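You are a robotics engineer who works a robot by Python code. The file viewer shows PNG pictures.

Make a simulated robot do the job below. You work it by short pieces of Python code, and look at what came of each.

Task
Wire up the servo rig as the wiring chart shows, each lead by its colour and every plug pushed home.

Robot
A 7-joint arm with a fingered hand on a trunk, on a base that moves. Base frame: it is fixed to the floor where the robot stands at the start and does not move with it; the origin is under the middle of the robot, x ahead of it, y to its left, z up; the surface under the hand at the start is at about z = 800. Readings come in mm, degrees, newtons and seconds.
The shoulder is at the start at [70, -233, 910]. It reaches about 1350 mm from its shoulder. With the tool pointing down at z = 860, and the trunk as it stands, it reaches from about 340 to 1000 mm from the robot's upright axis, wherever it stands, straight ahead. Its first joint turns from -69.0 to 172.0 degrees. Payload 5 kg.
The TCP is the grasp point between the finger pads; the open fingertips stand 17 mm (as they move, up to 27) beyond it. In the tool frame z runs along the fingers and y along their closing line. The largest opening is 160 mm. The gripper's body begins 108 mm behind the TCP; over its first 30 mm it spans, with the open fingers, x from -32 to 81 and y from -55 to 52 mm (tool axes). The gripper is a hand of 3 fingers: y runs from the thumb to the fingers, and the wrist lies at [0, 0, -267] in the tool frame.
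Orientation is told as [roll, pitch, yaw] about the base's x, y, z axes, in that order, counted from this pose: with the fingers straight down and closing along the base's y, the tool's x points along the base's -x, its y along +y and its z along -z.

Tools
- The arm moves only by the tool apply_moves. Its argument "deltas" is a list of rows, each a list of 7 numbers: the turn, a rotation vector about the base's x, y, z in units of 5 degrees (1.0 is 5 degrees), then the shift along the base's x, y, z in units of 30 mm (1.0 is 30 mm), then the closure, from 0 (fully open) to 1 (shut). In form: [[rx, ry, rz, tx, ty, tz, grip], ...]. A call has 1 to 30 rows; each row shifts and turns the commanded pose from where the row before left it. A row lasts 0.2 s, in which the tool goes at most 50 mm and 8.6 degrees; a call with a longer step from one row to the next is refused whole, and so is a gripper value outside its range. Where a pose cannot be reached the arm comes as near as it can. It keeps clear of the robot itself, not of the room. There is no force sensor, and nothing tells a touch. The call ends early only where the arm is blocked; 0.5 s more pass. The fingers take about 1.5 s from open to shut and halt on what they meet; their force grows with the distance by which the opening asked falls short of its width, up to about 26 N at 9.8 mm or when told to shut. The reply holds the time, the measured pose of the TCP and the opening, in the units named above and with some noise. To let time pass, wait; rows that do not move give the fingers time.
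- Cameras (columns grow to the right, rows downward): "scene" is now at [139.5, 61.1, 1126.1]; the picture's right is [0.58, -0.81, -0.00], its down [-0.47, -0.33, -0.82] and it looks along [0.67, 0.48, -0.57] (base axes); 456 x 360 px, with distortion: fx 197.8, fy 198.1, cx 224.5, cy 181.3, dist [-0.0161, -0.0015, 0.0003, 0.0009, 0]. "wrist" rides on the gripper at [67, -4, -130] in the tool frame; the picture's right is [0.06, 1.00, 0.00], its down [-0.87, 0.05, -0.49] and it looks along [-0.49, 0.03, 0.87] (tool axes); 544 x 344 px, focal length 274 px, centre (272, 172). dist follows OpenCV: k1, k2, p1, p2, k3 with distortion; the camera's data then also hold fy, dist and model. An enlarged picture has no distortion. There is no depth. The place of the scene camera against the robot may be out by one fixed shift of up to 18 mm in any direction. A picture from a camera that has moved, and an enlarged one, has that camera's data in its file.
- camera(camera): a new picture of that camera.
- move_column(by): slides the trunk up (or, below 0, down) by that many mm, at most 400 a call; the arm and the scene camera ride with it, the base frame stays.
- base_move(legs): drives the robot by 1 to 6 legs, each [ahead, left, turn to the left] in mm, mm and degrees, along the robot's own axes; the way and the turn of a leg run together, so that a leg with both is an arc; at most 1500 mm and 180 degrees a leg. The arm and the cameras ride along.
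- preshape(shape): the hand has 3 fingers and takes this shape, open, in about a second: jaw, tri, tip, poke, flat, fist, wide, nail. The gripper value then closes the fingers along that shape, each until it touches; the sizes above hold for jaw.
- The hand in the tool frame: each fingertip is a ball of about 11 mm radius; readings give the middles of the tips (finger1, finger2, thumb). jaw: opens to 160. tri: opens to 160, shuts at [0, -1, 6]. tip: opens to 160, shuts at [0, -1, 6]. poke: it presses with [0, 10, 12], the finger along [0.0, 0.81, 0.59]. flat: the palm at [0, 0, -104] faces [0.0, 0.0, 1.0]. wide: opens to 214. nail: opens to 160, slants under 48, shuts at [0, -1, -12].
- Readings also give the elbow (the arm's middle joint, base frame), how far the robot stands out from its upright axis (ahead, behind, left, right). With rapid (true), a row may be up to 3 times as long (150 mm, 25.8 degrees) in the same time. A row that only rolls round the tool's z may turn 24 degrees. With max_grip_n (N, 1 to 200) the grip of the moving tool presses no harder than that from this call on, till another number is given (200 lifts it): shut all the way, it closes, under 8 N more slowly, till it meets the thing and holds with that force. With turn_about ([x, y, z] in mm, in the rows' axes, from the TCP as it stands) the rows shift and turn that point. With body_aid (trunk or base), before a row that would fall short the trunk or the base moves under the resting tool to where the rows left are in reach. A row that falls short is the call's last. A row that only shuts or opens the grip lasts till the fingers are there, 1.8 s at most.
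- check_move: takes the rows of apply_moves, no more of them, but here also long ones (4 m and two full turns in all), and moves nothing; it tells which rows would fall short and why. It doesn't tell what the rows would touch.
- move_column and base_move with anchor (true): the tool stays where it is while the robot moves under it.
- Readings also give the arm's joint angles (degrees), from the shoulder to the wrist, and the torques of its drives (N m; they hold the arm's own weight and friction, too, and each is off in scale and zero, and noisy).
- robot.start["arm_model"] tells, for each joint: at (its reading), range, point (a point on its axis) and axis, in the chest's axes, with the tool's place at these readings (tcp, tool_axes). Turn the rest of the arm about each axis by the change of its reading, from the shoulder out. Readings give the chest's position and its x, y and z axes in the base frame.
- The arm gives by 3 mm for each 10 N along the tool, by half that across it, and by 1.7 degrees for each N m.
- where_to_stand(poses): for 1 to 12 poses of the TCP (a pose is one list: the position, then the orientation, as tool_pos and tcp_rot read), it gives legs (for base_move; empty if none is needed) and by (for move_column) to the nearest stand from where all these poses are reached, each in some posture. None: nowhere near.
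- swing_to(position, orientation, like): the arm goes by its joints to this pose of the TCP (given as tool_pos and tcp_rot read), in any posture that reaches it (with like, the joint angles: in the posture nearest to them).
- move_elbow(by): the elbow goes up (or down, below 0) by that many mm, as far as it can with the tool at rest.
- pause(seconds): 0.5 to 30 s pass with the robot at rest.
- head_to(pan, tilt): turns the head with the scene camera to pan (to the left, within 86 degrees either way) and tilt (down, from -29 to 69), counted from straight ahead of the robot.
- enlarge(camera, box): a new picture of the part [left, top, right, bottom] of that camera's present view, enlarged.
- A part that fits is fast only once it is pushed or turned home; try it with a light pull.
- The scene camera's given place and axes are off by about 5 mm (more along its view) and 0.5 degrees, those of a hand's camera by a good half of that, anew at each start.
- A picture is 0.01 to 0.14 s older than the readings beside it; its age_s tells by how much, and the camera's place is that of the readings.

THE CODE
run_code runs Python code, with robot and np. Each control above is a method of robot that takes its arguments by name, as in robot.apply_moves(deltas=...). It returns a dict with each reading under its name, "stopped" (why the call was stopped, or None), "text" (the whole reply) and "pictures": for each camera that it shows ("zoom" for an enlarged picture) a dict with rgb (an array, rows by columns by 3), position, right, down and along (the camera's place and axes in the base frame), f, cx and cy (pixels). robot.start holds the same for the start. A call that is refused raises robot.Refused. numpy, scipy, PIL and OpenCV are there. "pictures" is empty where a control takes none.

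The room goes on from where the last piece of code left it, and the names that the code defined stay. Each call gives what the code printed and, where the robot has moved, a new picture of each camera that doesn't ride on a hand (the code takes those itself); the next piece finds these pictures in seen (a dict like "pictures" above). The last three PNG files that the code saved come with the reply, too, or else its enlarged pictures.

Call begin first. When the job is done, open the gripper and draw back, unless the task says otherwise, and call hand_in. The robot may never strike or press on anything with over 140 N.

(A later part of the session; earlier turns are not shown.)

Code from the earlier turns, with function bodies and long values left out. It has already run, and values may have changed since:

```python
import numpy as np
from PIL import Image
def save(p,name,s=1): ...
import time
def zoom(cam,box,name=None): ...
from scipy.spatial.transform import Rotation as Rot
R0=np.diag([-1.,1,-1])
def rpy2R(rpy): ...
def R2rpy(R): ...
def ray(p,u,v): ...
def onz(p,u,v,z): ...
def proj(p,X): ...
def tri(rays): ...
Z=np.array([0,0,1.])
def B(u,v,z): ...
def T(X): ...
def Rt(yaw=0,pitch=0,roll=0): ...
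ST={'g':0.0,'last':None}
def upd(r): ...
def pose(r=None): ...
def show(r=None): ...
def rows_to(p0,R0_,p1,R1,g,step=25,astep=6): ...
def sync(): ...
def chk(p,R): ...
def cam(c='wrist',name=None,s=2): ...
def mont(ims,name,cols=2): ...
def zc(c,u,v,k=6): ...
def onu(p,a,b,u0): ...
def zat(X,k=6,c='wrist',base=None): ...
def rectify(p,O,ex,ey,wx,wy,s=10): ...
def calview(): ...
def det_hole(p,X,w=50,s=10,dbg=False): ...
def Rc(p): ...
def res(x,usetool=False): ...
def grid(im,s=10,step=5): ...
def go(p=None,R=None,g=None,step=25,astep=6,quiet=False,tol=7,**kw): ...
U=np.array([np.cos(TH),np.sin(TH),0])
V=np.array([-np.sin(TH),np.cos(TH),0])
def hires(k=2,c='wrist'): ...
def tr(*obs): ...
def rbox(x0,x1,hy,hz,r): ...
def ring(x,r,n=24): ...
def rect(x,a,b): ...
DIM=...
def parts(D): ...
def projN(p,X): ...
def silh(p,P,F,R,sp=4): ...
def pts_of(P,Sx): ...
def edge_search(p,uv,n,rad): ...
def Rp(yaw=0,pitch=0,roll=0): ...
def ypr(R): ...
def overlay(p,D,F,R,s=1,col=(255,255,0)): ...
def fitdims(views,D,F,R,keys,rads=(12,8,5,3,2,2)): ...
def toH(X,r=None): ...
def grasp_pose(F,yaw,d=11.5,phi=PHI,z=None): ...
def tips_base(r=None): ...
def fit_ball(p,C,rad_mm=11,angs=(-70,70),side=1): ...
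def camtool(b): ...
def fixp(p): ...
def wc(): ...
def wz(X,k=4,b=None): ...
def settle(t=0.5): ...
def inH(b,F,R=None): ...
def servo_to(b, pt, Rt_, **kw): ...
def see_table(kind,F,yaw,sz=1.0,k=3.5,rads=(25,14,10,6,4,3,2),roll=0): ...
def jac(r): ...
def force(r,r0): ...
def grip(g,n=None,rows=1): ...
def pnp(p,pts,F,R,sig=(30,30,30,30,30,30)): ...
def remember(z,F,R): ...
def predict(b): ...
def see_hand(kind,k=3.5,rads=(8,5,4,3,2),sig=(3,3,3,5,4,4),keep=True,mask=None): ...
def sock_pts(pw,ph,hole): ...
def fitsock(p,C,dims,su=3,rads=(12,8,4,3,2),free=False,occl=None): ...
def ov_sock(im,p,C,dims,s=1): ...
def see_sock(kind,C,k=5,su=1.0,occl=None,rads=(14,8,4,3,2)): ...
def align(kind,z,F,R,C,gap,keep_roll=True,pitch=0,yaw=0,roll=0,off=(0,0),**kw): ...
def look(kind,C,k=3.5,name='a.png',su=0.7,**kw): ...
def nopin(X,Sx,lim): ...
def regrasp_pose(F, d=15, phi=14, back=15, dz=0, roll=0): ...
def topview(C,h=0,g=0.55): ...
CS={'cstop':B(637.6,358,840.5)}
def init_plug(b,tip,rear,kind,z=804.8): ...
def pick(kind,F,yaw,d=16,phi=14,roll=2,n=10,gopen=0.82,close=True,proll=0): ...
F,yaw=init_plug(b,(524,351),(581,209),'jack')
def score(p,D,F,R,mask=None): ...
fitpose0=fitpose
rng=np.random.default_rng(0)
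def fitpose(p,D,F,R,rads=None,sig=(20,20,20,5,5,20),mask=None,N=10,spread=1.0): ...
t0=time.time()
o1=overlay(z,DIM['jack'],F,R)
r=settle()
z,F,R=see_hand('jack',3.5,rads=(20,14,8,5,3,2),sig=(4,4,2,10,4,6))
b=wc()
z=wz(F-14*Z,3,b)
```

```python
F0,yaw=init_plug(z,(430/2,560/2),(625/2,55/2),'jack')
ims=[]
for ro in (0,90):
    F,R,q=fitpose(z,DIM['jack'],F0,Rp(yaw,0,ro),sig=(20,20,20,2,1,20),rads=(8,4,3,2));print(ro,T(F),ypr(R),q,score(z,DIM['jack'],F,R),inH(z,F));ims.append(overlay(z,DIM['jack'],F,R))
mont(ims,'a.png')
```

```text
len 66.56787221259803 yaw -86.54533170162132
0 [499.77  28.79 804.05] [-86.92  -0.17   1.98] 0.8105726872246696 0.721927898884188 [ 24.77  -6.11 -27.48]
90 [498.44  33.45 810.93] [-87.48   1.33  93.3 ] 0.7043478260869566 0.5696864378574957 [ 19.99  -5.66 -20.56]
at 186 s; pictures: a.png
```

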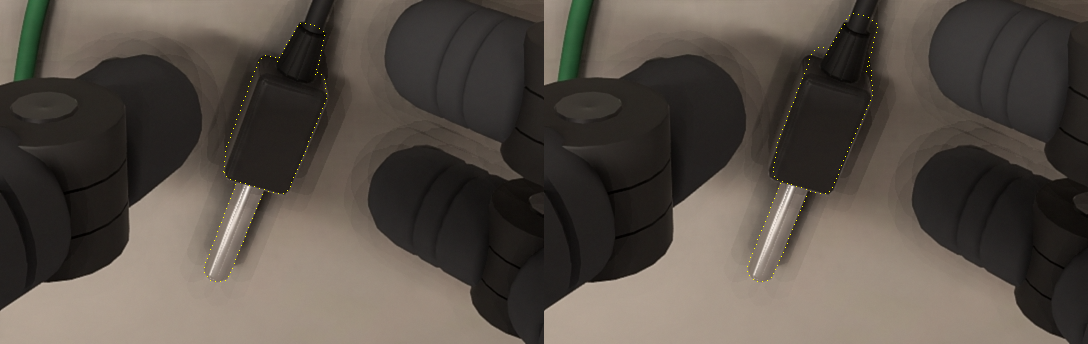

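```python
Fk=F0.copy();yawk=yaw
go(ST['p']+120*Z,step=30); go(B(430,300,1150),Rt(0,16),step=40,astep=8)
robot.head_to(pan=-5,tilt=16); sync()
ims=[];HG={}
for sh in ['jaw','nail']:
    upd(robot.preshape(shape=sh))
    for g in (0.83,0.92):
        grip(g,200); r=settle(); p,R=pose(r); M=R@R0
        s=zat(p+M@np.array([0,0,20.]),2.6,'scene'); HG[sh,g]=s
        im=rectify(s,p+M@np.array([0,0,20.]),-M[:,1],-M[:,2],170,100,5)
        im=np.clip(im.astype(float)*1.8,0,255).astype(np.uint8); ims.append(grid(im,5,10))
mont(ims,'a.png')
```

```text
t 186.8 uvz [496.64  55.17 949.1 ] rpy [  1.6  -0.4 -71.1] gap 32.8 j [ 147.   49. -122.  130.  -77.   33.  147.] stop None
   err [ 1.23  0.83 -0.09] [ 0.04  0.22 -0.08]
t 189.2 uvz [ 431.47  298.89 1151.4 ] rpy [ 0.  16.1  0.1] gap 32.8 j [ 156.   20. -117.  110.  -72.   73.   83.] stop None
   err [ 1.47 -1.11  1.4 ] [-0.   0.1  0.1]
gap 26.6 [[16.0, 24.1, 5.5], [-14.7, 23.1, 6.7], [0.3, -26.4, 5.0]]
gap 12.8 [[14.8, 17.2, 6.5], [-15.1, 16.3, 5.5], [-0.3, -17.5, 4.0]]
gap 28.5 [[15.9, 23.7, -10.9], [-14.0, 24.5, -11.9], [-0.5, -26.0, -12.6]]
gap 13.3 [[15.1, 17.6, -10.7], [-15.1, 16.7, -12.5], [-0.5, -19.0, -13.3]]
at 203 s; pictures: scene, a.png
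```

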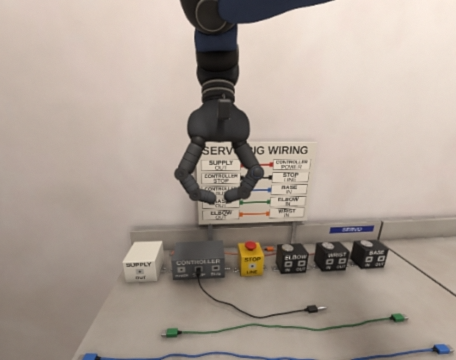

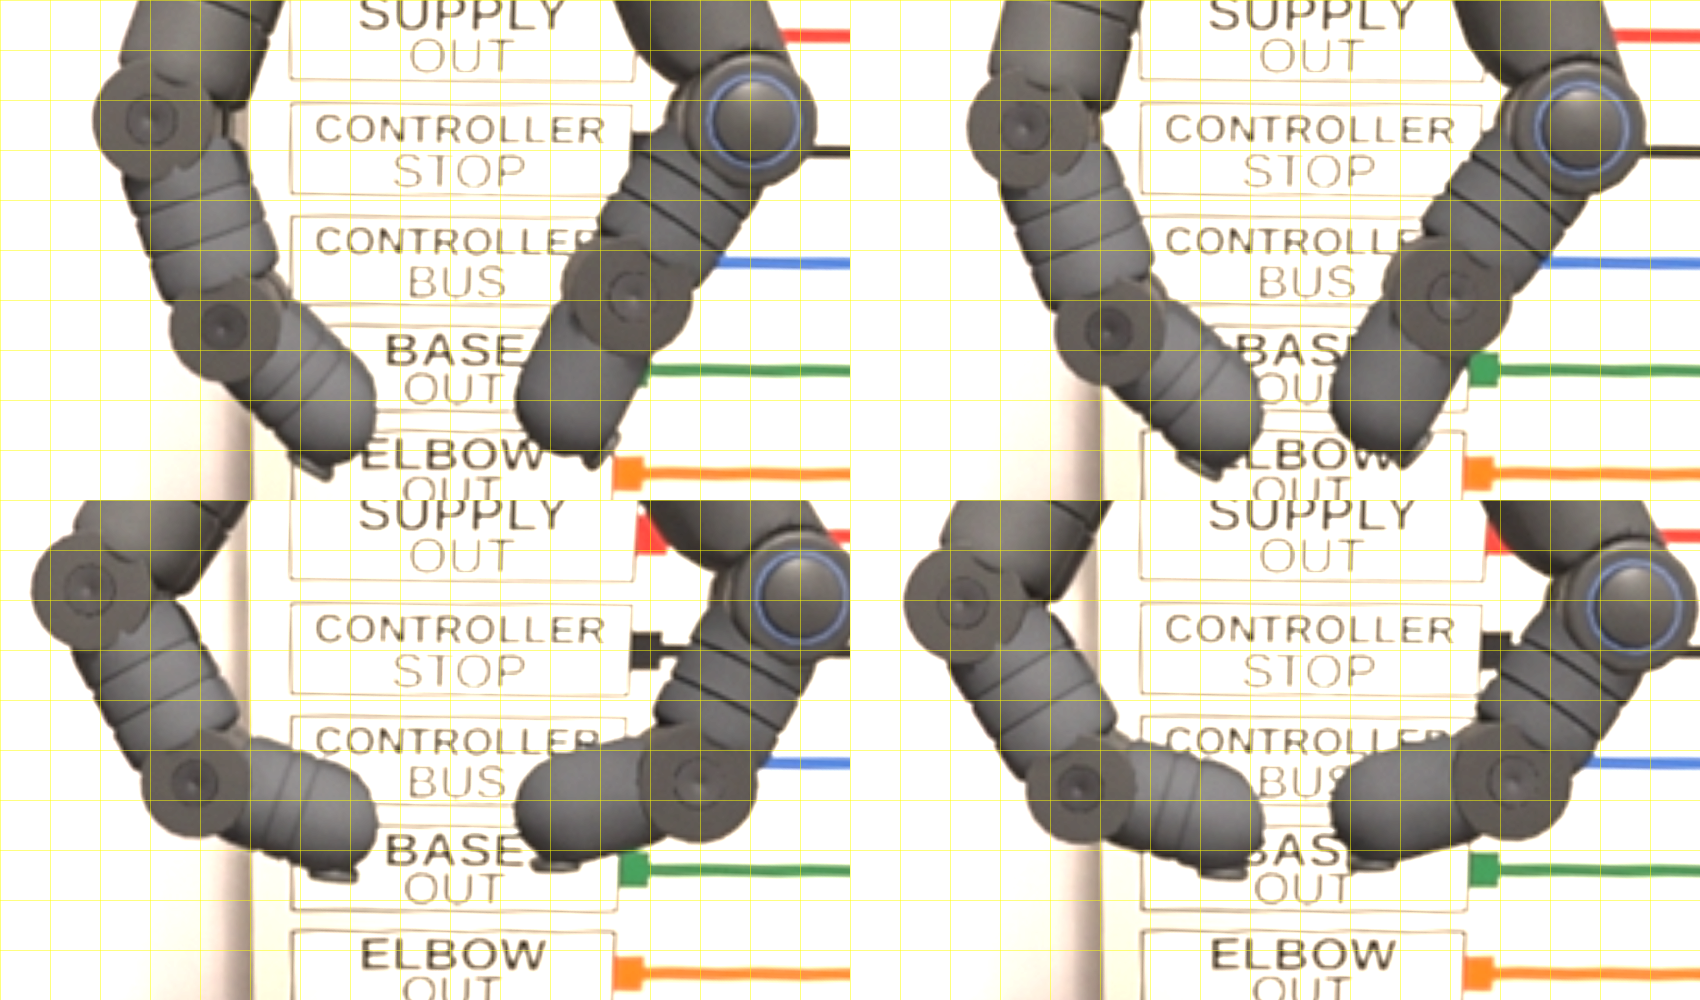

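```python
HZ={'jaw':14.6,'nail':-4.5}
def pick(kind,F,yaw,d=13,phi=10,roll=0,n=12,gopen=0.82,close=True,proll=0,shape='nail',touch=3):
    z,F,R=see_table(kind,F,yaw,roll=proll,rads=(14,8,4,3,2))
    def tgt(F,R,h):
        pg,Rg=grasp_pose(F,ypr(R)[0],d,phi);Q=Rot.from_rotvec(R[:,0]*roll,degrees=True).as_matrix()
        pg[2]=F[2]+HZ[shape]+h; c=F.copy();c[2]+=6+h
        return c+Q@(pg-c),Q@Rg
    ST['g']=gopen
    servo_to(z,*tgt(F,R,24),step=15,quiet=True);settle()
    z,F,R=see_table(kind,F,ypr(R)[0],rads=(14,8,4,3,2),roll=proll)
    servo_to(z,*tgt(F,R,5),step=6,quiet=True);r0=settle()
    z,F,R=see_table(kind,F,ypr(R)[0],rads=(14,8,4,3,2),roll=proll)
    servo_to(z,*tgt(F,R,2),step=6,quiet=True)
    for i in range(8):
        go(ST['p']-1.2*Z,quiet=True,tol=12);r=settle();f_=force(r,r0);print('  F',f_)
        if f_[2]>touch: break
    z,F,R=see_table(kind,F,ypr(R)[0],rads=(14,8,4,3,2),roll=proll); remember(z,F,R)
    o1=overlay(z,DIM[kind],F,R)
    if close:
        r=grip(1.0,n,4); print(force(r,r0))
        z,F,R=see_hand(kind,3.5,rads=(20,14,8,5,3,2),sig=(4,4,2,10,4,6))
    mont([o1,overlay(z,DIM[kind],F,R)],'a.png')
    return z,F,R
def hover(F,yaw,zz=865,phi=10):
    pg,Rg=grasp_pose(F,yaw,13,phi); pg[2]=zz
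    go(np.r_[pg[:2],max(zz+50,min(ST['p'][2],980))],Rg,g=0.78,step=35,astep=8,quiet=True); go(pg,quiet=True); sync(); show()
robot.head_to(pan=-15,tilt=42)
hover(Fk,yawk)
z,F,R=pick('jack',Fk,yawk)
```

```text
t 208.4 uvz [494.8   52.52 865.8 ] rpy [ -0.2  -0.1 -76.4] gap 33.3 j [ 142.   48. -128.  133.  -71.   26.  154.] stop None
plug [498.73  30.29 804.12] [-86.86  -0.11   1.86] q 0.8 inH [ 23.64  -2.82 -61.92] [-10.47   0.08   2.05]
plug [501.18  28.64 803.1 ] [-86.84   0.13   0.88] q 0.9 inH [ 25.6   -2.45 -19.28] [-9.88 -0.11  1.04]
plug [499.46  29.25 804.28] [-87.    -0.03   0.39] q 0.85 inH [25.26 -3.64 -0.05] [-9.97 -0.13  0.1 ]
  F [0.12 0.18 0.28]
  F [-0.19  0.03  1.7 ]
  F [ 0.56 -0.46  2.94]
  F [-0.22 -1.31  5.57]
plug [499.13  30.12 802.98] [-86.79   0.38   0.86] q 0.81 inH [24.19 -2.41  5.41] [-9.9   0.66  0.78]
gap 10.1 [[14.9, 13.6, -11.7], [-14.9, 15.1, -11.6], [-0.8, -19.4, -13.1]]
[0.76 0.4  5.6 ]
plug [498.54  29.88 803.27] [-85.33  -1.26   0.8 ] q 0.42 inH [24.26 -3.4   5.89] [-8.45 -0.98  0.67]
at 217 s; pictures: scene, a.png
```

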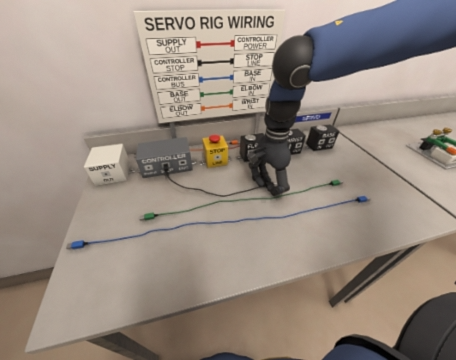

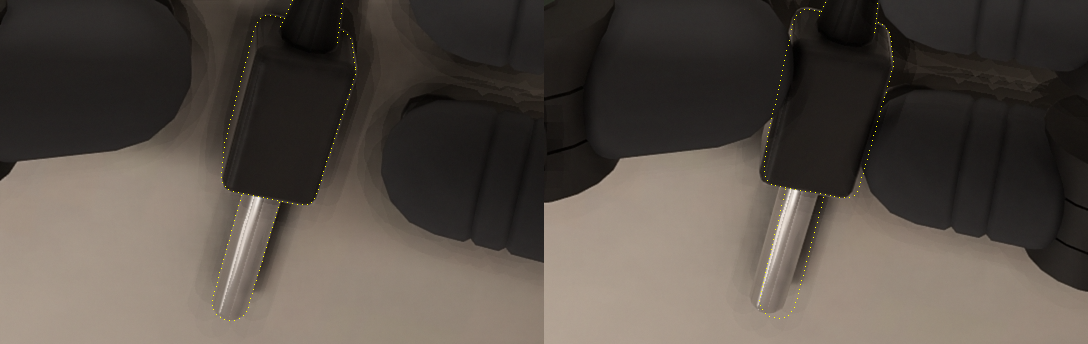

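```python
go(ST['p']+15*Z,step=4); r=settle(); print(r['fingertips'])
z,F,R=see_hand('jack',3.0,rads=(10,8,5,3,2),sig=(3,3,2,10,4,6)); o1=overlay(z,DIM['jack'],F,R)
go(B(520,110,837),Rt(-40),step=10,astep=4)
go(B(545,186,837),Rt(10),step=10,astep=4); r=settle(); print(r['fingertips'])
z,F,R=see_hand('jack',3.0,rads=(14,8,5,3,2),sig=(3,3,2,10,6,6))
mont([o1,overlay(z,DIM['jack'],F,R)],'a.png')
b=fixp(hires(2)); save(b,'b.png')
```

```text
t 218.5 uvz [496.85  52.68 811.6 ] rpy [  0.2  -0.4 -76.9] gap 7.3 j [ 137.   48. -129.  134.  -69.   20.  156.] stop None
   err [ 1.89  0.96 -0.57] [-0.05 -0.38 -0.17]
[[14.7, 12.7, -11.1], [-15.5, 12.1, -11.7], [0.1, -17.1, -12.4]]
plug [498.32  28.86 817.77] [-87.25   0.69  -1.04] q 0.54 inH [24.31 -3.8   5.45] [-10.34   1.01  -1.09]
t 221.5 uvz [520.97 113.99 836.8 ] rpy [  0.   -0.1 -40. ] gap 7.3 j [ 137.   41. -127.  130.  -66.   24.  124.] stop None
   err [ 0.97  3.99 -0.2 ] [-0.06 -0.08 -0.  ]
t 224.4 uvz [548.66 188.13 835.9 ] rpy [ 0.2  0.2 10.1] gap 7.3 j [ 135.   32. -125.  126.  -61.   25.   79.] stop None
   err [ 3.66  2.13 -1.1 ] [0.16 0.23 0.1 ]
[[14.7, 12.7, -11.1], [-15.5, 12.1, -11.7], [0.1, -17.1, -12.4]]
plug [573.67 187.69 841.7 ] [-0.16  0.77 -2.09] q 0.69 inH [24.15 -3.77  5.69] [-10.27   0.68  -2.24]
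at 225 s; pictures: scene, a.png, b.png
```

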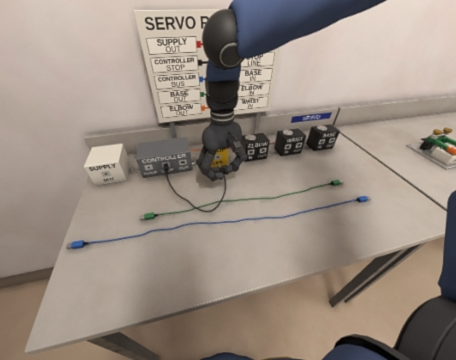

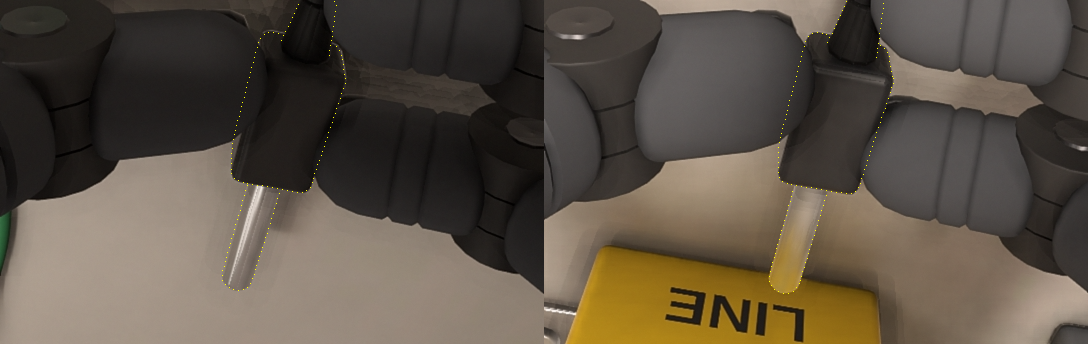

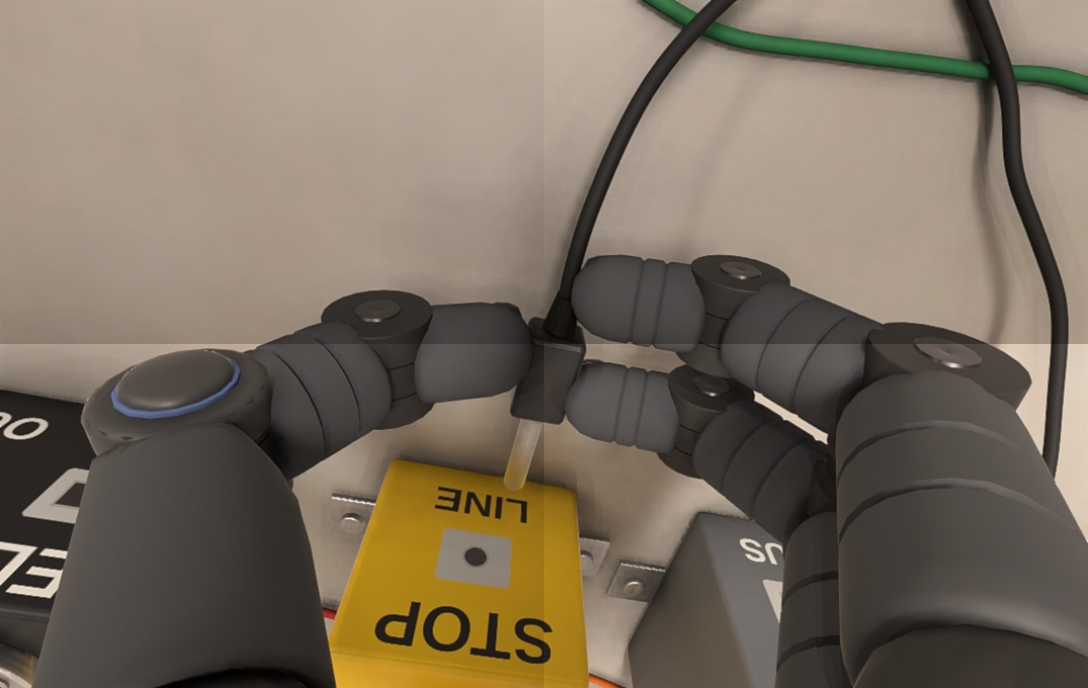

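```python
C=onu(b,475,557,638.5); zs,C=see_sock('jack',C,su=10)
align('jack',z,F,R,C,5); r0=settle()
z,F,R,C=look('jack',C,su=10)
```

```text
sock [639.55 182.44 839.4 ] q 0.89
t 226.5 uvz [579.2  183.23 834.4 ] rpy [ 0.  -0.6 10. ] gap 7.3 j [ 134.   31. -127.  123.  -61.   24.   76.] stop None
   err [3.13 2.55 0.03] [ 0.1   0.18 -0.16]
plug [603.94 182.7  841.35] [-0.21  0.03 -2.59] q 0.66 inH [24.17 -3.78  5.66] [-10.24   0.72  -2.59]
sock [638.87 182.4  841.31] q 0.76 | tip-sock [-5.02  0.2   0.03] F-sock [-34.92   0.31   0.04]
at 227 s; pictures: scene, a.png
```

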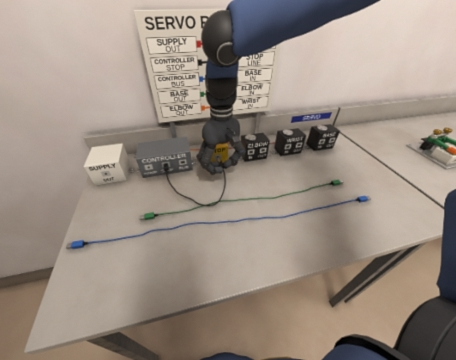

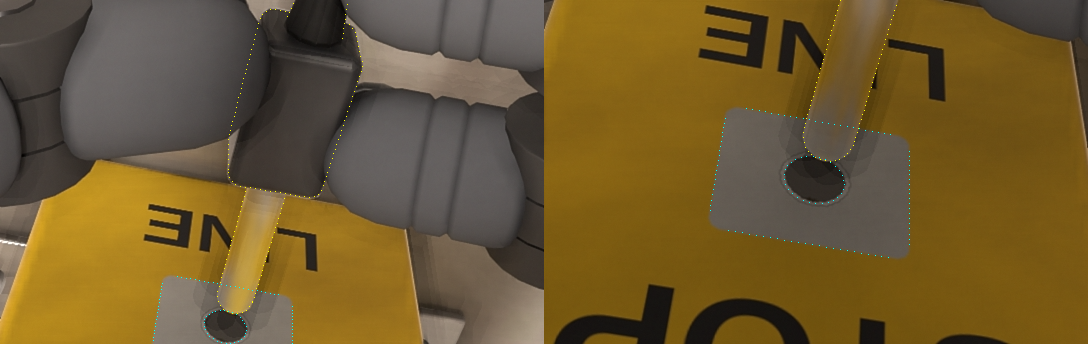

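```python
def push(n,st,flim,r0,relief=True,verbose=True):
    adj=np.zeros(3)
    for i in range(n):
        go(ST['p']+st*U+adj,step=4,quiet=True,tol=25); r=settle(); f_=force(r,r0)
        if verbose: print('  F',f_,'tcp',T(camtool(wc())[0]),r['finger_gap'])
        adj=np.zeros(3)
        if relief:
            if abs(f_[1])>1.5: adj+=V*np.clip(f_[1]*0.12,-.4,.4)
            if abs(f_[2])>1.5: adj+=Z*np.clip(f_[2]*0.15,-.4,.4)
        if f_[0]<-flim: return True
    return False
def unload(r0):
    for i in range(10):
        f_=force(ST['last'],r0)
        if f_[0]>-3: break
        go(ST['p']-U*min(3,max(0.8,-f_[0]*0.2)),quiet=True,tol=25); settle()
    print('unloaded',f_)
Cw=C.copy()
hit=push(5,3,8,r0)
z,F,R,C=look('jack',Cw,su=1,mask=lambda X,Sx:X[:,0]<18)
if not hit:
    grip(1.0,20,2); hit=push(10,2,16,r0)
    z,F,R,C=look('jack',Cw,su=1,mask=lambda X,Sx:X[:,0]<0.1,name='b.png')
```

```text
F [-0.02 -0.06  0.79] tcp [581.25 183.03 834.51] 7.3
  F [ 0.18 -0.07 -0.26] tcp [584.67 181.92 833.76] 7.3
  F [ 0.28  0.07 -0.37] tcp [587.05 182.54 834.91] 7.6
  F [-0.34 -0.23 -0.4 ] tcp [590.68 181.96 834.55] 7.6
  F [-0.78 -0.55 -0.86] tcp [595.27 183.45 834.92] 7.5
plug [619.26 183.69 841.03] [-0.35  1.48 -1.36] q 0.48 inH [23.75 -3.91  5.81] [-10.31   2.18  -1.43]
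sock [639.64 183.36 840.61] q 0.56 | tip-sock [ 9.51  0.15 -0.35] F-sock [-20.38   0.33   0.42]
gap 6.1 [[14.9, 12.2, -12.3], [-15.0, 12.8, -10.5], [0.1, -17.1, -12.4]]
  F [-2.74 -1.09 -0.45] tcp [594.48 182.87 833.94] 6.1
  F [-3.83 -0.74 -0.52] tcp [596.14 182.73 834.3 ] 6.1
  F [-2.29 -1.31 -0.18] tcp [598.9  182.39 834.35] 6.1
  F [-2.45 -1.38 -0.63] tcp [600.92 182.11 834.72] 6.1
  F [-4.94 -1.06 -0.84] tcp [601.8  182.33 833.32] 6.1
  F [-8.57 -1.77 -0.97] tcp [603.29 182.39 833.98] 6.1
  F [-12.06  -0.38   0.11] tcp [603.85 181.12 833.86] 6.1
  F [-11.49   1.25  -0.36] tcp [606.78 181.22 834.08] 6.1
  F [-10.34  -0.27  -0.65] tcp [608.94 182.21 834.39] 6.1
  F [-8.66 -0.51 -1.85] tcp [611.13 181.95 833.46] 6.1
plug [634.85 182.6  838.98] [ 1.06  1.52 -1.41] q 0.33 inH [23.55 -3.49  5.22] [-8.96  2.25 -1.5 ]
sock [638.57 182.87 839.22] q 0.33 | tip-sock [26.17  0.28 -1.03] F-sock [-3.72 -0.27 -0.23]
at 243 s; pictures: scene, a.png, b.png
```

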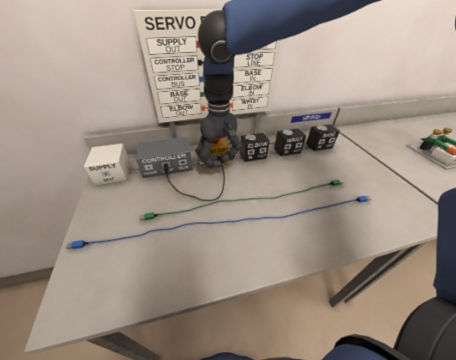

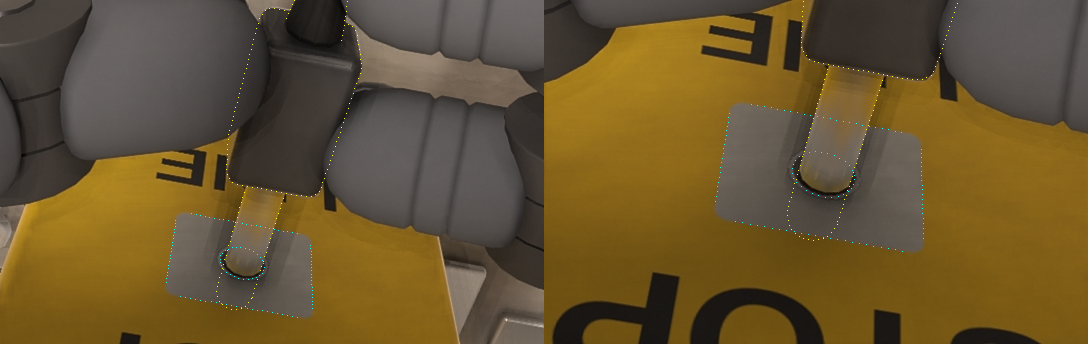

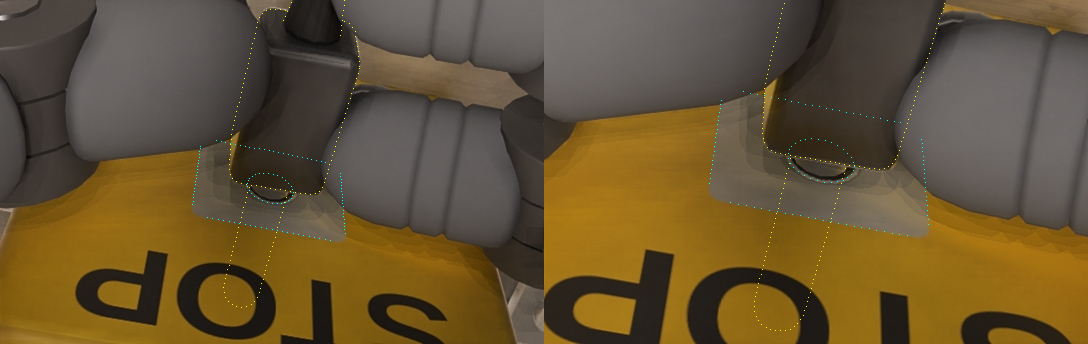

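```python
hit=push(8,1.5,22,r0)
z,F,R,C=look('jack',Cw,su=1,mask=lambda X,Sx:X[:,0]<0.1,name='b.png')
unload(r0); grip(0.83); sync()
go(ST['p']+B(-8,0,50),step=10,quiet=True)
def topview(C,g=0.78):
    p=C+B(62,7,100); go(B(T(ST['p'])[0],T(ST['p'])[1],max(ST['p'][2],p[2])),quiet=True); go(p,Rt(),g=g,quiet=True); settle()
    return wz(C-12*U,6)
CS['line']=Cw
zt=topview(Cw); save(zt,'a.png',2); print(T(zt['position']))
```

```text
F [-9.44  0.33 -0.08] tcp [611.59 181.86 833.21] 6.1
  F [-10.1    0.38  -0.95] tcp [614.09 181.88 833.3 ] 6.1
  F [-13.86  -0.44  -1.81] tcp [613.18 181.34 833.1 ] 6.1
  F [-16.93  -0.78  -0.41] tcp [613.38 181.26 832.95] 6.1
  F [-20.44  -0.61   0.25] tcp [613.54 181.34 832.87] 6.1
  F [-24.9   -2.34   0.57] tcp [613.87 181.48 832.88] 6.1
plug [636.71 182.11 838.71] [ 1.08  1.83 -1.01] q 0.32 inH [22.67 -3.35  5.52] [-8.9   2.6  -1.02]
sock [638.18 182.37 843.83] q 0.13 | tip-sock [28.4   0.31 -6.09] F-sock [-1.47 -0.26 -5.13]
unloaded [-1.74 -1.12 -1.41]
gap 27.3 [[15.9, 24.2, -11.7], [-15.1, 24.3, -11.3], [-1.2, -25.7, -13.2]]
[ 634.79  183.53 1073.42]
at 258 s; pictures: scene, b.png, a.png
```

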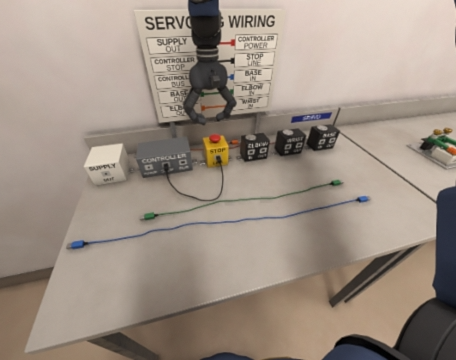

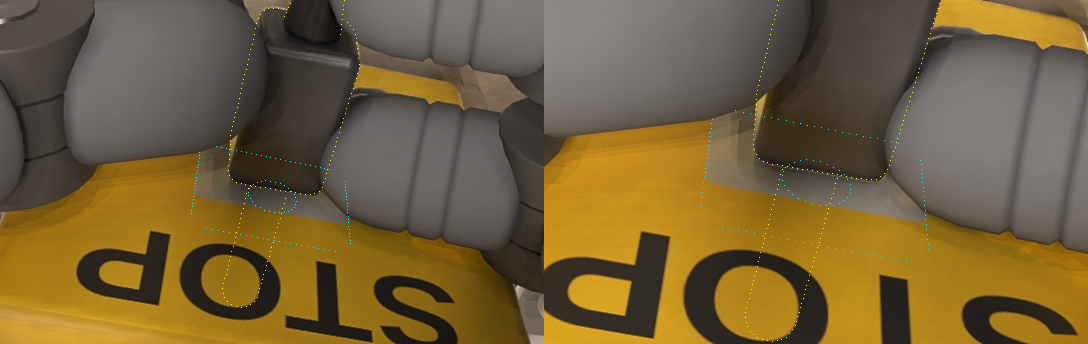

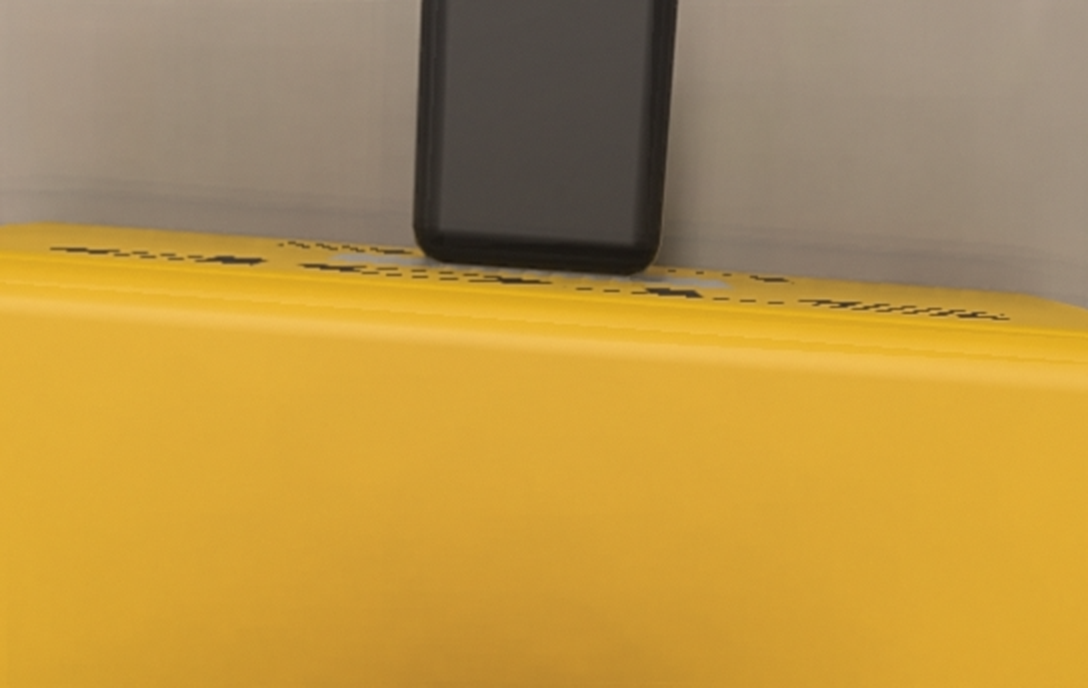

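```python
Fg=B(454,-178,804.8)
pg,Rg=grasp_pose(Fg,-90,13,10);pg[2]=865
go(B(540,100,960),Rt(-20),step=35,quiet=True)
print(chk(pg+60*Z,Rg)); print(chk(B(470,-350,815),Rg)); print(chk(B(610,-275,835),Rt(10)))
```

```text
would fall short: row 2 (row 2: joint 3, 5 at its end (1 is at the shoulder); short by 32.0 mm and 7.0 degrees; another posture of the arm reaches the last pose; with body_aid the robot looks for a place from which the rows are in reach)
fingertips at the last pose, as now bent (base frame): [[494.0, 27.0, 937.0], [509.0, 1.0, 936.0], [452.0, -14.0, 938.0]]
would fall short: row 2, 3 (row 2: joint 3, 5 at its end (1 is at the shoulder); short by 39.0 mm and 5.0 degrees; another posture of the arm reaches the last pose; with body_aid the robot looks for a place from which the rows are in reach)
fingertips at the last pose, as now bent (base frame): [[573.0, -154.0, 827.0], [588.0, -180.0, 826.0], [531.0, -195.0, 828.0]]
every row is in reach
fingertips at the last pose, as now bent (base frame): [[638.0, -48.0, 847.0], [665.0, -33.0, 846.0], [679.0, -90.0, 848.0]]
at 259 s; pictures: scene
```

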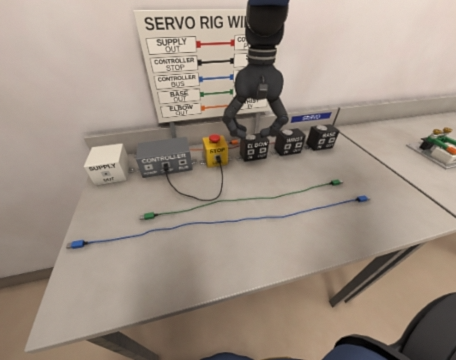

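```python
r=upd(robot.base_move(legs=[[0,-300,0]])); print(r['stopped'],r['robot x, y, heading']); sync(); show()
robot.head_to(pan=0,tilt=42)
print(chk(pg+60*Z,Rg)); print(chk(B(470,-350,815),Rg))
hover(Fg,-90)
b=fixp(hires(2)); save(b,'a.png')
```

```text
None [-64.9, 6.5, 18.6]
t 262.2 uvz [ 543.79 -198.2   960.7 ] rpy [ -0.1   0.  -20. ] gap 32.4 j [ 145.   41. -123.  123.  -74.   36.   96.] stop None
every row is in reach
fingertips at the last pose, as now bent (base frame): [[495.0, 24.0, 938.0], [510.0, -2.0, 937.0], [452.0, -16.0, 939.0]]
every row is in reach
fingertips at the last pose, as now bent (base frame): [[575.0, -157.0, 828.0], [589.0, -183.0, 827.0], [532.0, -197.0, 829.0]]
t 268.2 uvz [ 454.04 -155.44  866.4 ] rpy [  0.1  -0.1 -80. ] gap 32.4 j [ 125.   45. -102.  138.  -81.   26.  173.] stop None
at 268 s; pictures: scene, a.png
```

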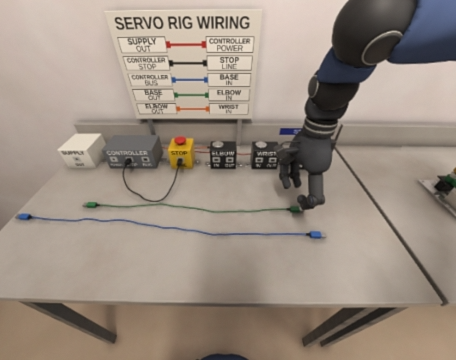

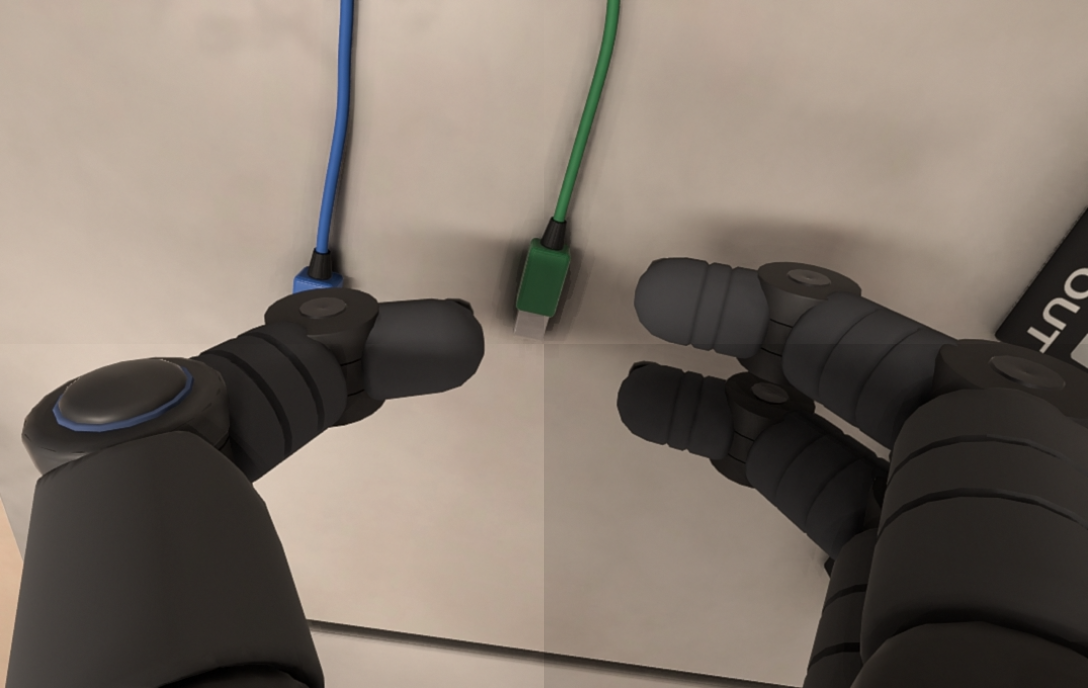

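```python
go(ST['p']+40*Z,Rt(-60),quiet=True)
r=upd(robot.base_move(legs=[[-120,60,0]])); print(r['stopped'],r['robot x, y, heading']); sync(); show()
robot.head_to(pan=-5,tilt=38)
hover(Fg,-90)
b=fixp(hires(2)); save(b,'a.png')
```

```text
None [-194.1, 24.4, 19.0]
t 271.6 uvz [331.61 -95.03 907.2 ] rpy [  0.1   0.1 -60. ] gap 32.4 j [ 139.   42. -114.  137.  -71.   32.  152.] stop None
t 275.3 uvz [ 452.84 -152.08  862.3 ] rpy [ -0.1  -0.2 -80.1] gap 32.4 j [ 136.   42. -126.  123.  -71.   26.  155.] stop None
at 275 s; pictures: scene, a.png
```

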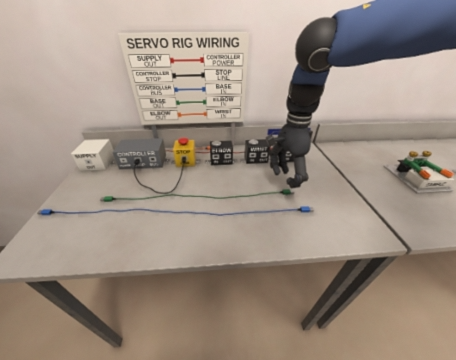

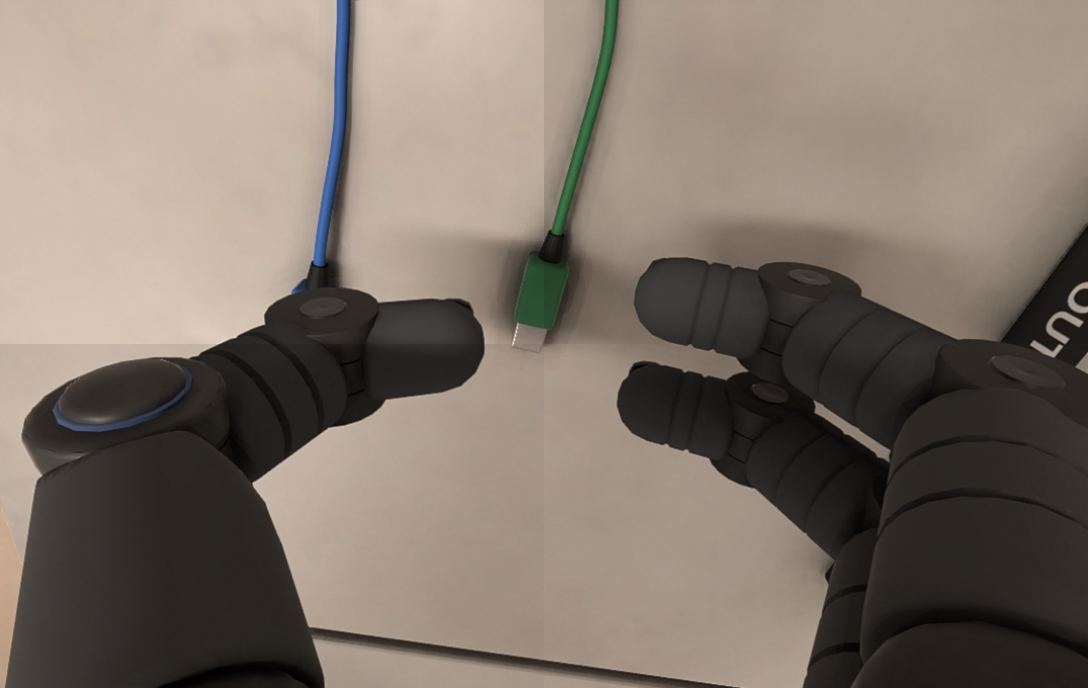

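```python
F,yaw=init_plug(b,(526,348),(556,236),'usb')
z,F,R=pick('usb',F,yaw)
go(ST['p']+12*Z,step=4,quiet=True); 
go(ST['p']+B(10,-100,0),step=8); settle()
s=zat(B(470,280,805),3.5,'scene'); save(s,'b.png',2)
```

```text
len 47.20330890537133 yaw -90.39687879412175
plug [ 453.84 -181.35  805.1 ] [-90.38   1.81  -0.06] q 0.91 inH [ 28.92  -5.16 -58.4 ] [-10.34   2.03   0.18]
plug [ 454.31 -182.27  805.91] [-90.51   0.74  -0.47] q 0.82 inH [ 25.17  -3.06 -18.09] [-10.15   0.62  -0.73]
plug [ 453.69 -181.63  805.37] [-90.52   1.29  -0.1 ] q 0.81 inH [24.36 -2.72 -1.29] [-10.07   1.13  -0.46]
  F [ 0.02  0.46 -0.65]
  F [-0.15  0.27 -0.42]
  F [-0.23  0.43 -0.34]
  F [0.08 0.04 0.6 ]
  F [ 0.09 -0.25  1.8 ]
  F [-1.37 -0.04  4.51]
plug [ 453.22 -180.62  805.85] [-90.65   1.15  -0.38] q 0.82 inH [24.4  -2.91  7.  ] [-10.12   1.28  -0.16]
gap 10.7 [[15.6, 11.9, -11.9], [-15.0, 14.3, -12.3], [0.2, -18.3, -12.7]]
[0.61 0.21 4.83]
plug [ 453.57 -182.18  805.85] [-88.47   1.54  -0.22] q 0.65 inH [24.42 -3.78  7.35] [-7.94  1.69 -0.02]
t 290.2 uvz [ 459.97 -256.62  807.7 ] rpy [ -0.4  -0.2 -80.6] gap 7.1 j [ 135.   50. -132.  121.  -72.   20.  144.] stop None
   err [-1.9   0.58  0.88] [ 0.01 -0.08  0.06]
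at 291 s; pictures: scene, a.png, b.png
```

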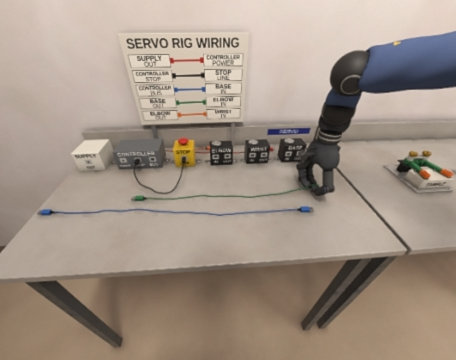

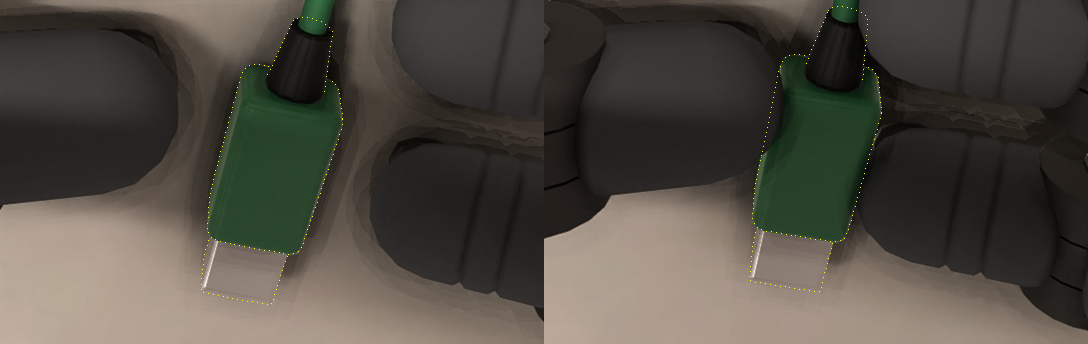

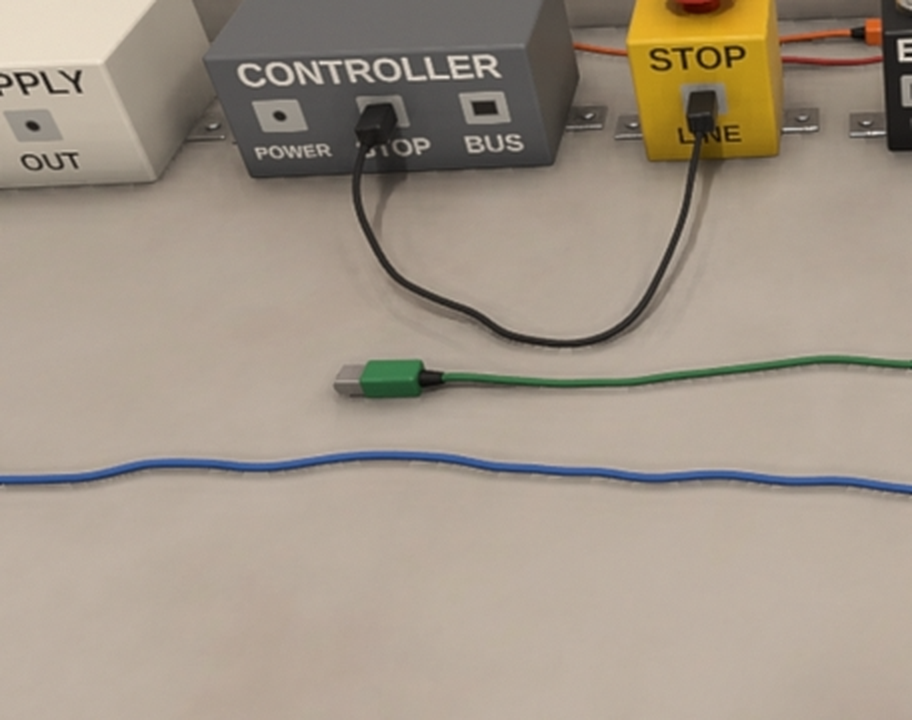

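```python
z,F,R=see_hand('usb',3.5,rads=(10,8,5,3,2))
go(ST['p']+B(-15,-25,0),step=8,quiet=True); r0=settle()
go(ST['p']-8*Z,step=4,quiet=True)
for i in range(5):
    go(ST['p']-1.2*Z,quiet=True,tol=12);r=settle();f_=force(r,r0)
    if f_[2]>1.5: break
print(f_); z,F,R=see_hand('usb',3.5,rads=(10,8,5,3,2)); Fgr=F.copy(); yawgr=ypr(R)[0]
grip(0.8); go(ST['p']+80*Z,step=15,quiet=True); sync()
go(B(470,50,930),Rt(10),step=35,astep=8,quiet=True)
pg,Rg=grasp_pose(B(460,310,805),90,13,10);pg[2]=865
print(chk(pg,Rg)); pg[2]=800; print(chk(pg,Rg))
```

```text
plug [ 461.66 -281.84  815.24] [-89.84  -0.68  -2.27] q 0.5 inH [24.94 -3.67  6.96] [-9.43 -0.39 -1.95]
[ 0.35 -0.61  1.92]
plug [ 446.82 -304.62  806.11] [-89.94  -0.35  -2.04] q 0.53 inH [24.83 -3.7   7.17] [-9.44 -0.21 -1.68]
gap 31.3 [[14.5, 24.2, -11.9], [-15.6, 24.7, -12.4], [0.3, -28.3, -13.7]]
every row is in reach
fingertips at the last pose, as now bent (base frame): [[331.0, 393.0, 875.0], [318.0, 420.0, 875.0], [372.0, 432.0, 877.0]]
every row is in reach
fingertips at the last pose, as now bent (base frame): [[331.0, 393.0, 810.0], [318.0, 420.0, 810.0], [372.0, 432.0, 812.0]]
at 303 s; pictures: scene, 744_zoom.png, 753_zoom.png
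```

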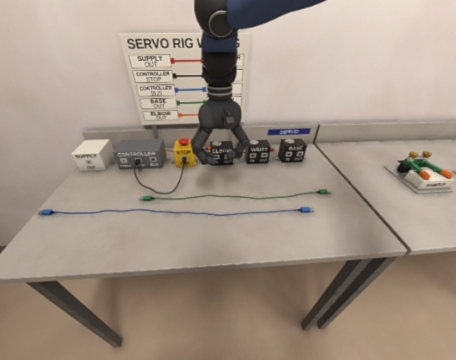

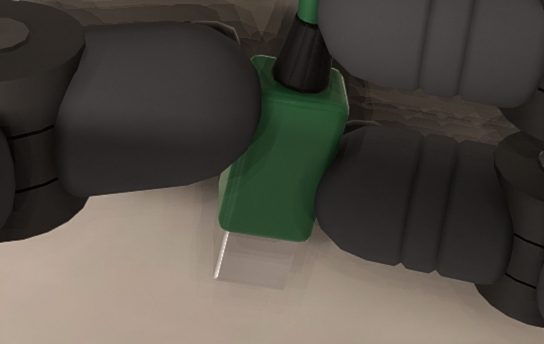

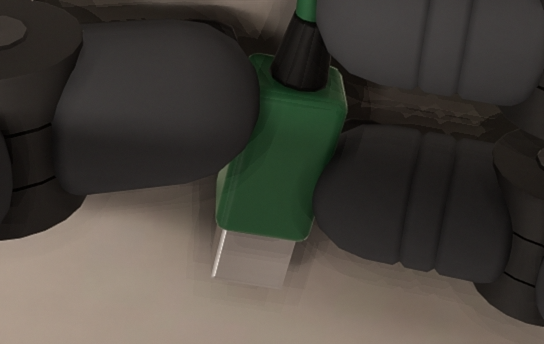

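```python
hover(B(460,310,805),90)
b=fixp(hires(2)); save(b,'a.png')
```

```text
t 307.6 uvz [464.79 285.04 863.  ] rpy [-0.1  0.3 99.7] gap 33.8 j [ 136.   -3. -122.  102.  -47.   38.    7.] stop None
at 308 s; pictures: scene, a.png
```

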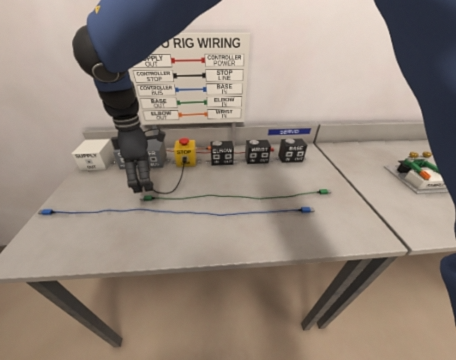

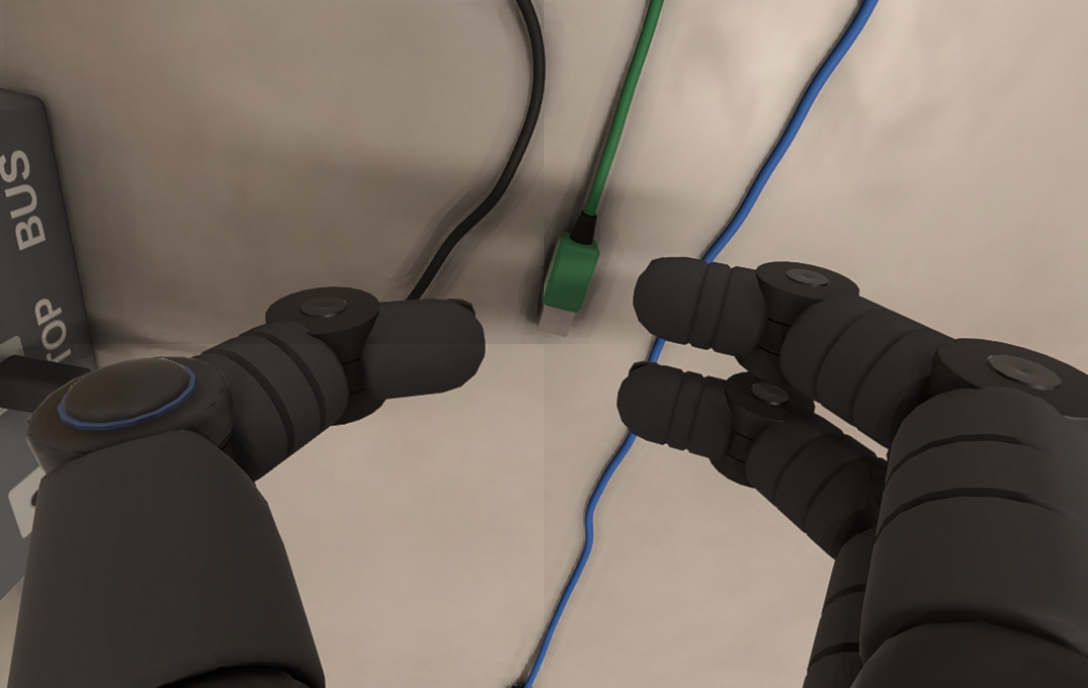

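```python
F,yaw=init_plug(b,(552,332),(588,216),'usb')
z,F,R=pick('usb',F,yaw)
go(ST['p']+25*Z,step=5,quiet=True)
go(B(510,190,836),Rt(55),step=10,astep=4,quiet=True)
go(B(565,68,836),Rt(10),step=10,astep=4); r=settle(); print(r['fingertips'])
z,F,R=see_hand('usb',3.5,rads=(14,8,5,3,2),sig=(3,3,2,10,6,6))
b=fixp(hires(2)); Image.fromarray(overlay(b,DIM['usb'],F,R)).save('b.png')
```

```text
len 47.27234460829226 yaw 88.40479790158444
plug [458.1  304.55 804.24] [87.71  0.79  0.12] q 0.89 inH [ 21.64   4.68 -59.3 ] [-12.11   0.46   0.31]
plug [455.94 303.41 806.15] [87.86  1.99 -0.63] q 0.86 inH [ 23.14  -4.5  -20.17] [-9.88  2.37 -0.7 ]
plug [456.68 303.3  805.45] [88.05  3.01 -0.1 ] q 0.89 inH [24.22 -2.08  0.54] [-9.71  2.79 -0.23]
  F [-0.4  -0.13 -0.09]
  F [-0.44  0.15 -0.27]
  F [-0.24  0.15  0.54]
  F [-0.53  1.13  1.7 ]
  F [ 0.03 -0.66  5.47]
plug [456.06 303.29 805.  ] [88.09  2.82  0.07] q 0.93 inH [25.21 -2.58  6.32] [-10.19   2.67   0.34]
gap 10.3 [[15.5, 10.9, -11.0], [-14.9, 15.8, -11.4], [0.0, -19.8, -13.8]]
[-0.98 -0.09  4.74]
plug [457.18 303.61 806.9 ] [95.61  2.81 -1.15] q 0.76 inH [24.54 -2.93  8.3 ] [-2.61  2.7  -0.78]
t 324.5 uvz [565.11  68.64 836.7 ] rpy [ 0.1 -0.1 10.4] gap 7.1 j [ 128.   17. -124.  103.  -61.   30.   74.] stop None
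   err [0.11 0.64 0.7 ] [ 0.12 -0.08  0.4 ]
[[15.5, 10.9, -11.0], [-15.2, 13.7, -12.0], [-0.1, -17.0, -14.4]]
plug [590.04  68.3  844.02] [ 3.63  1.66 -6.31] q 0.68 inH [25.65 -3.43  7.23] [-6.76  1.77 -6.37]
at 325 s; pictures: scene, a.png, b.png
```

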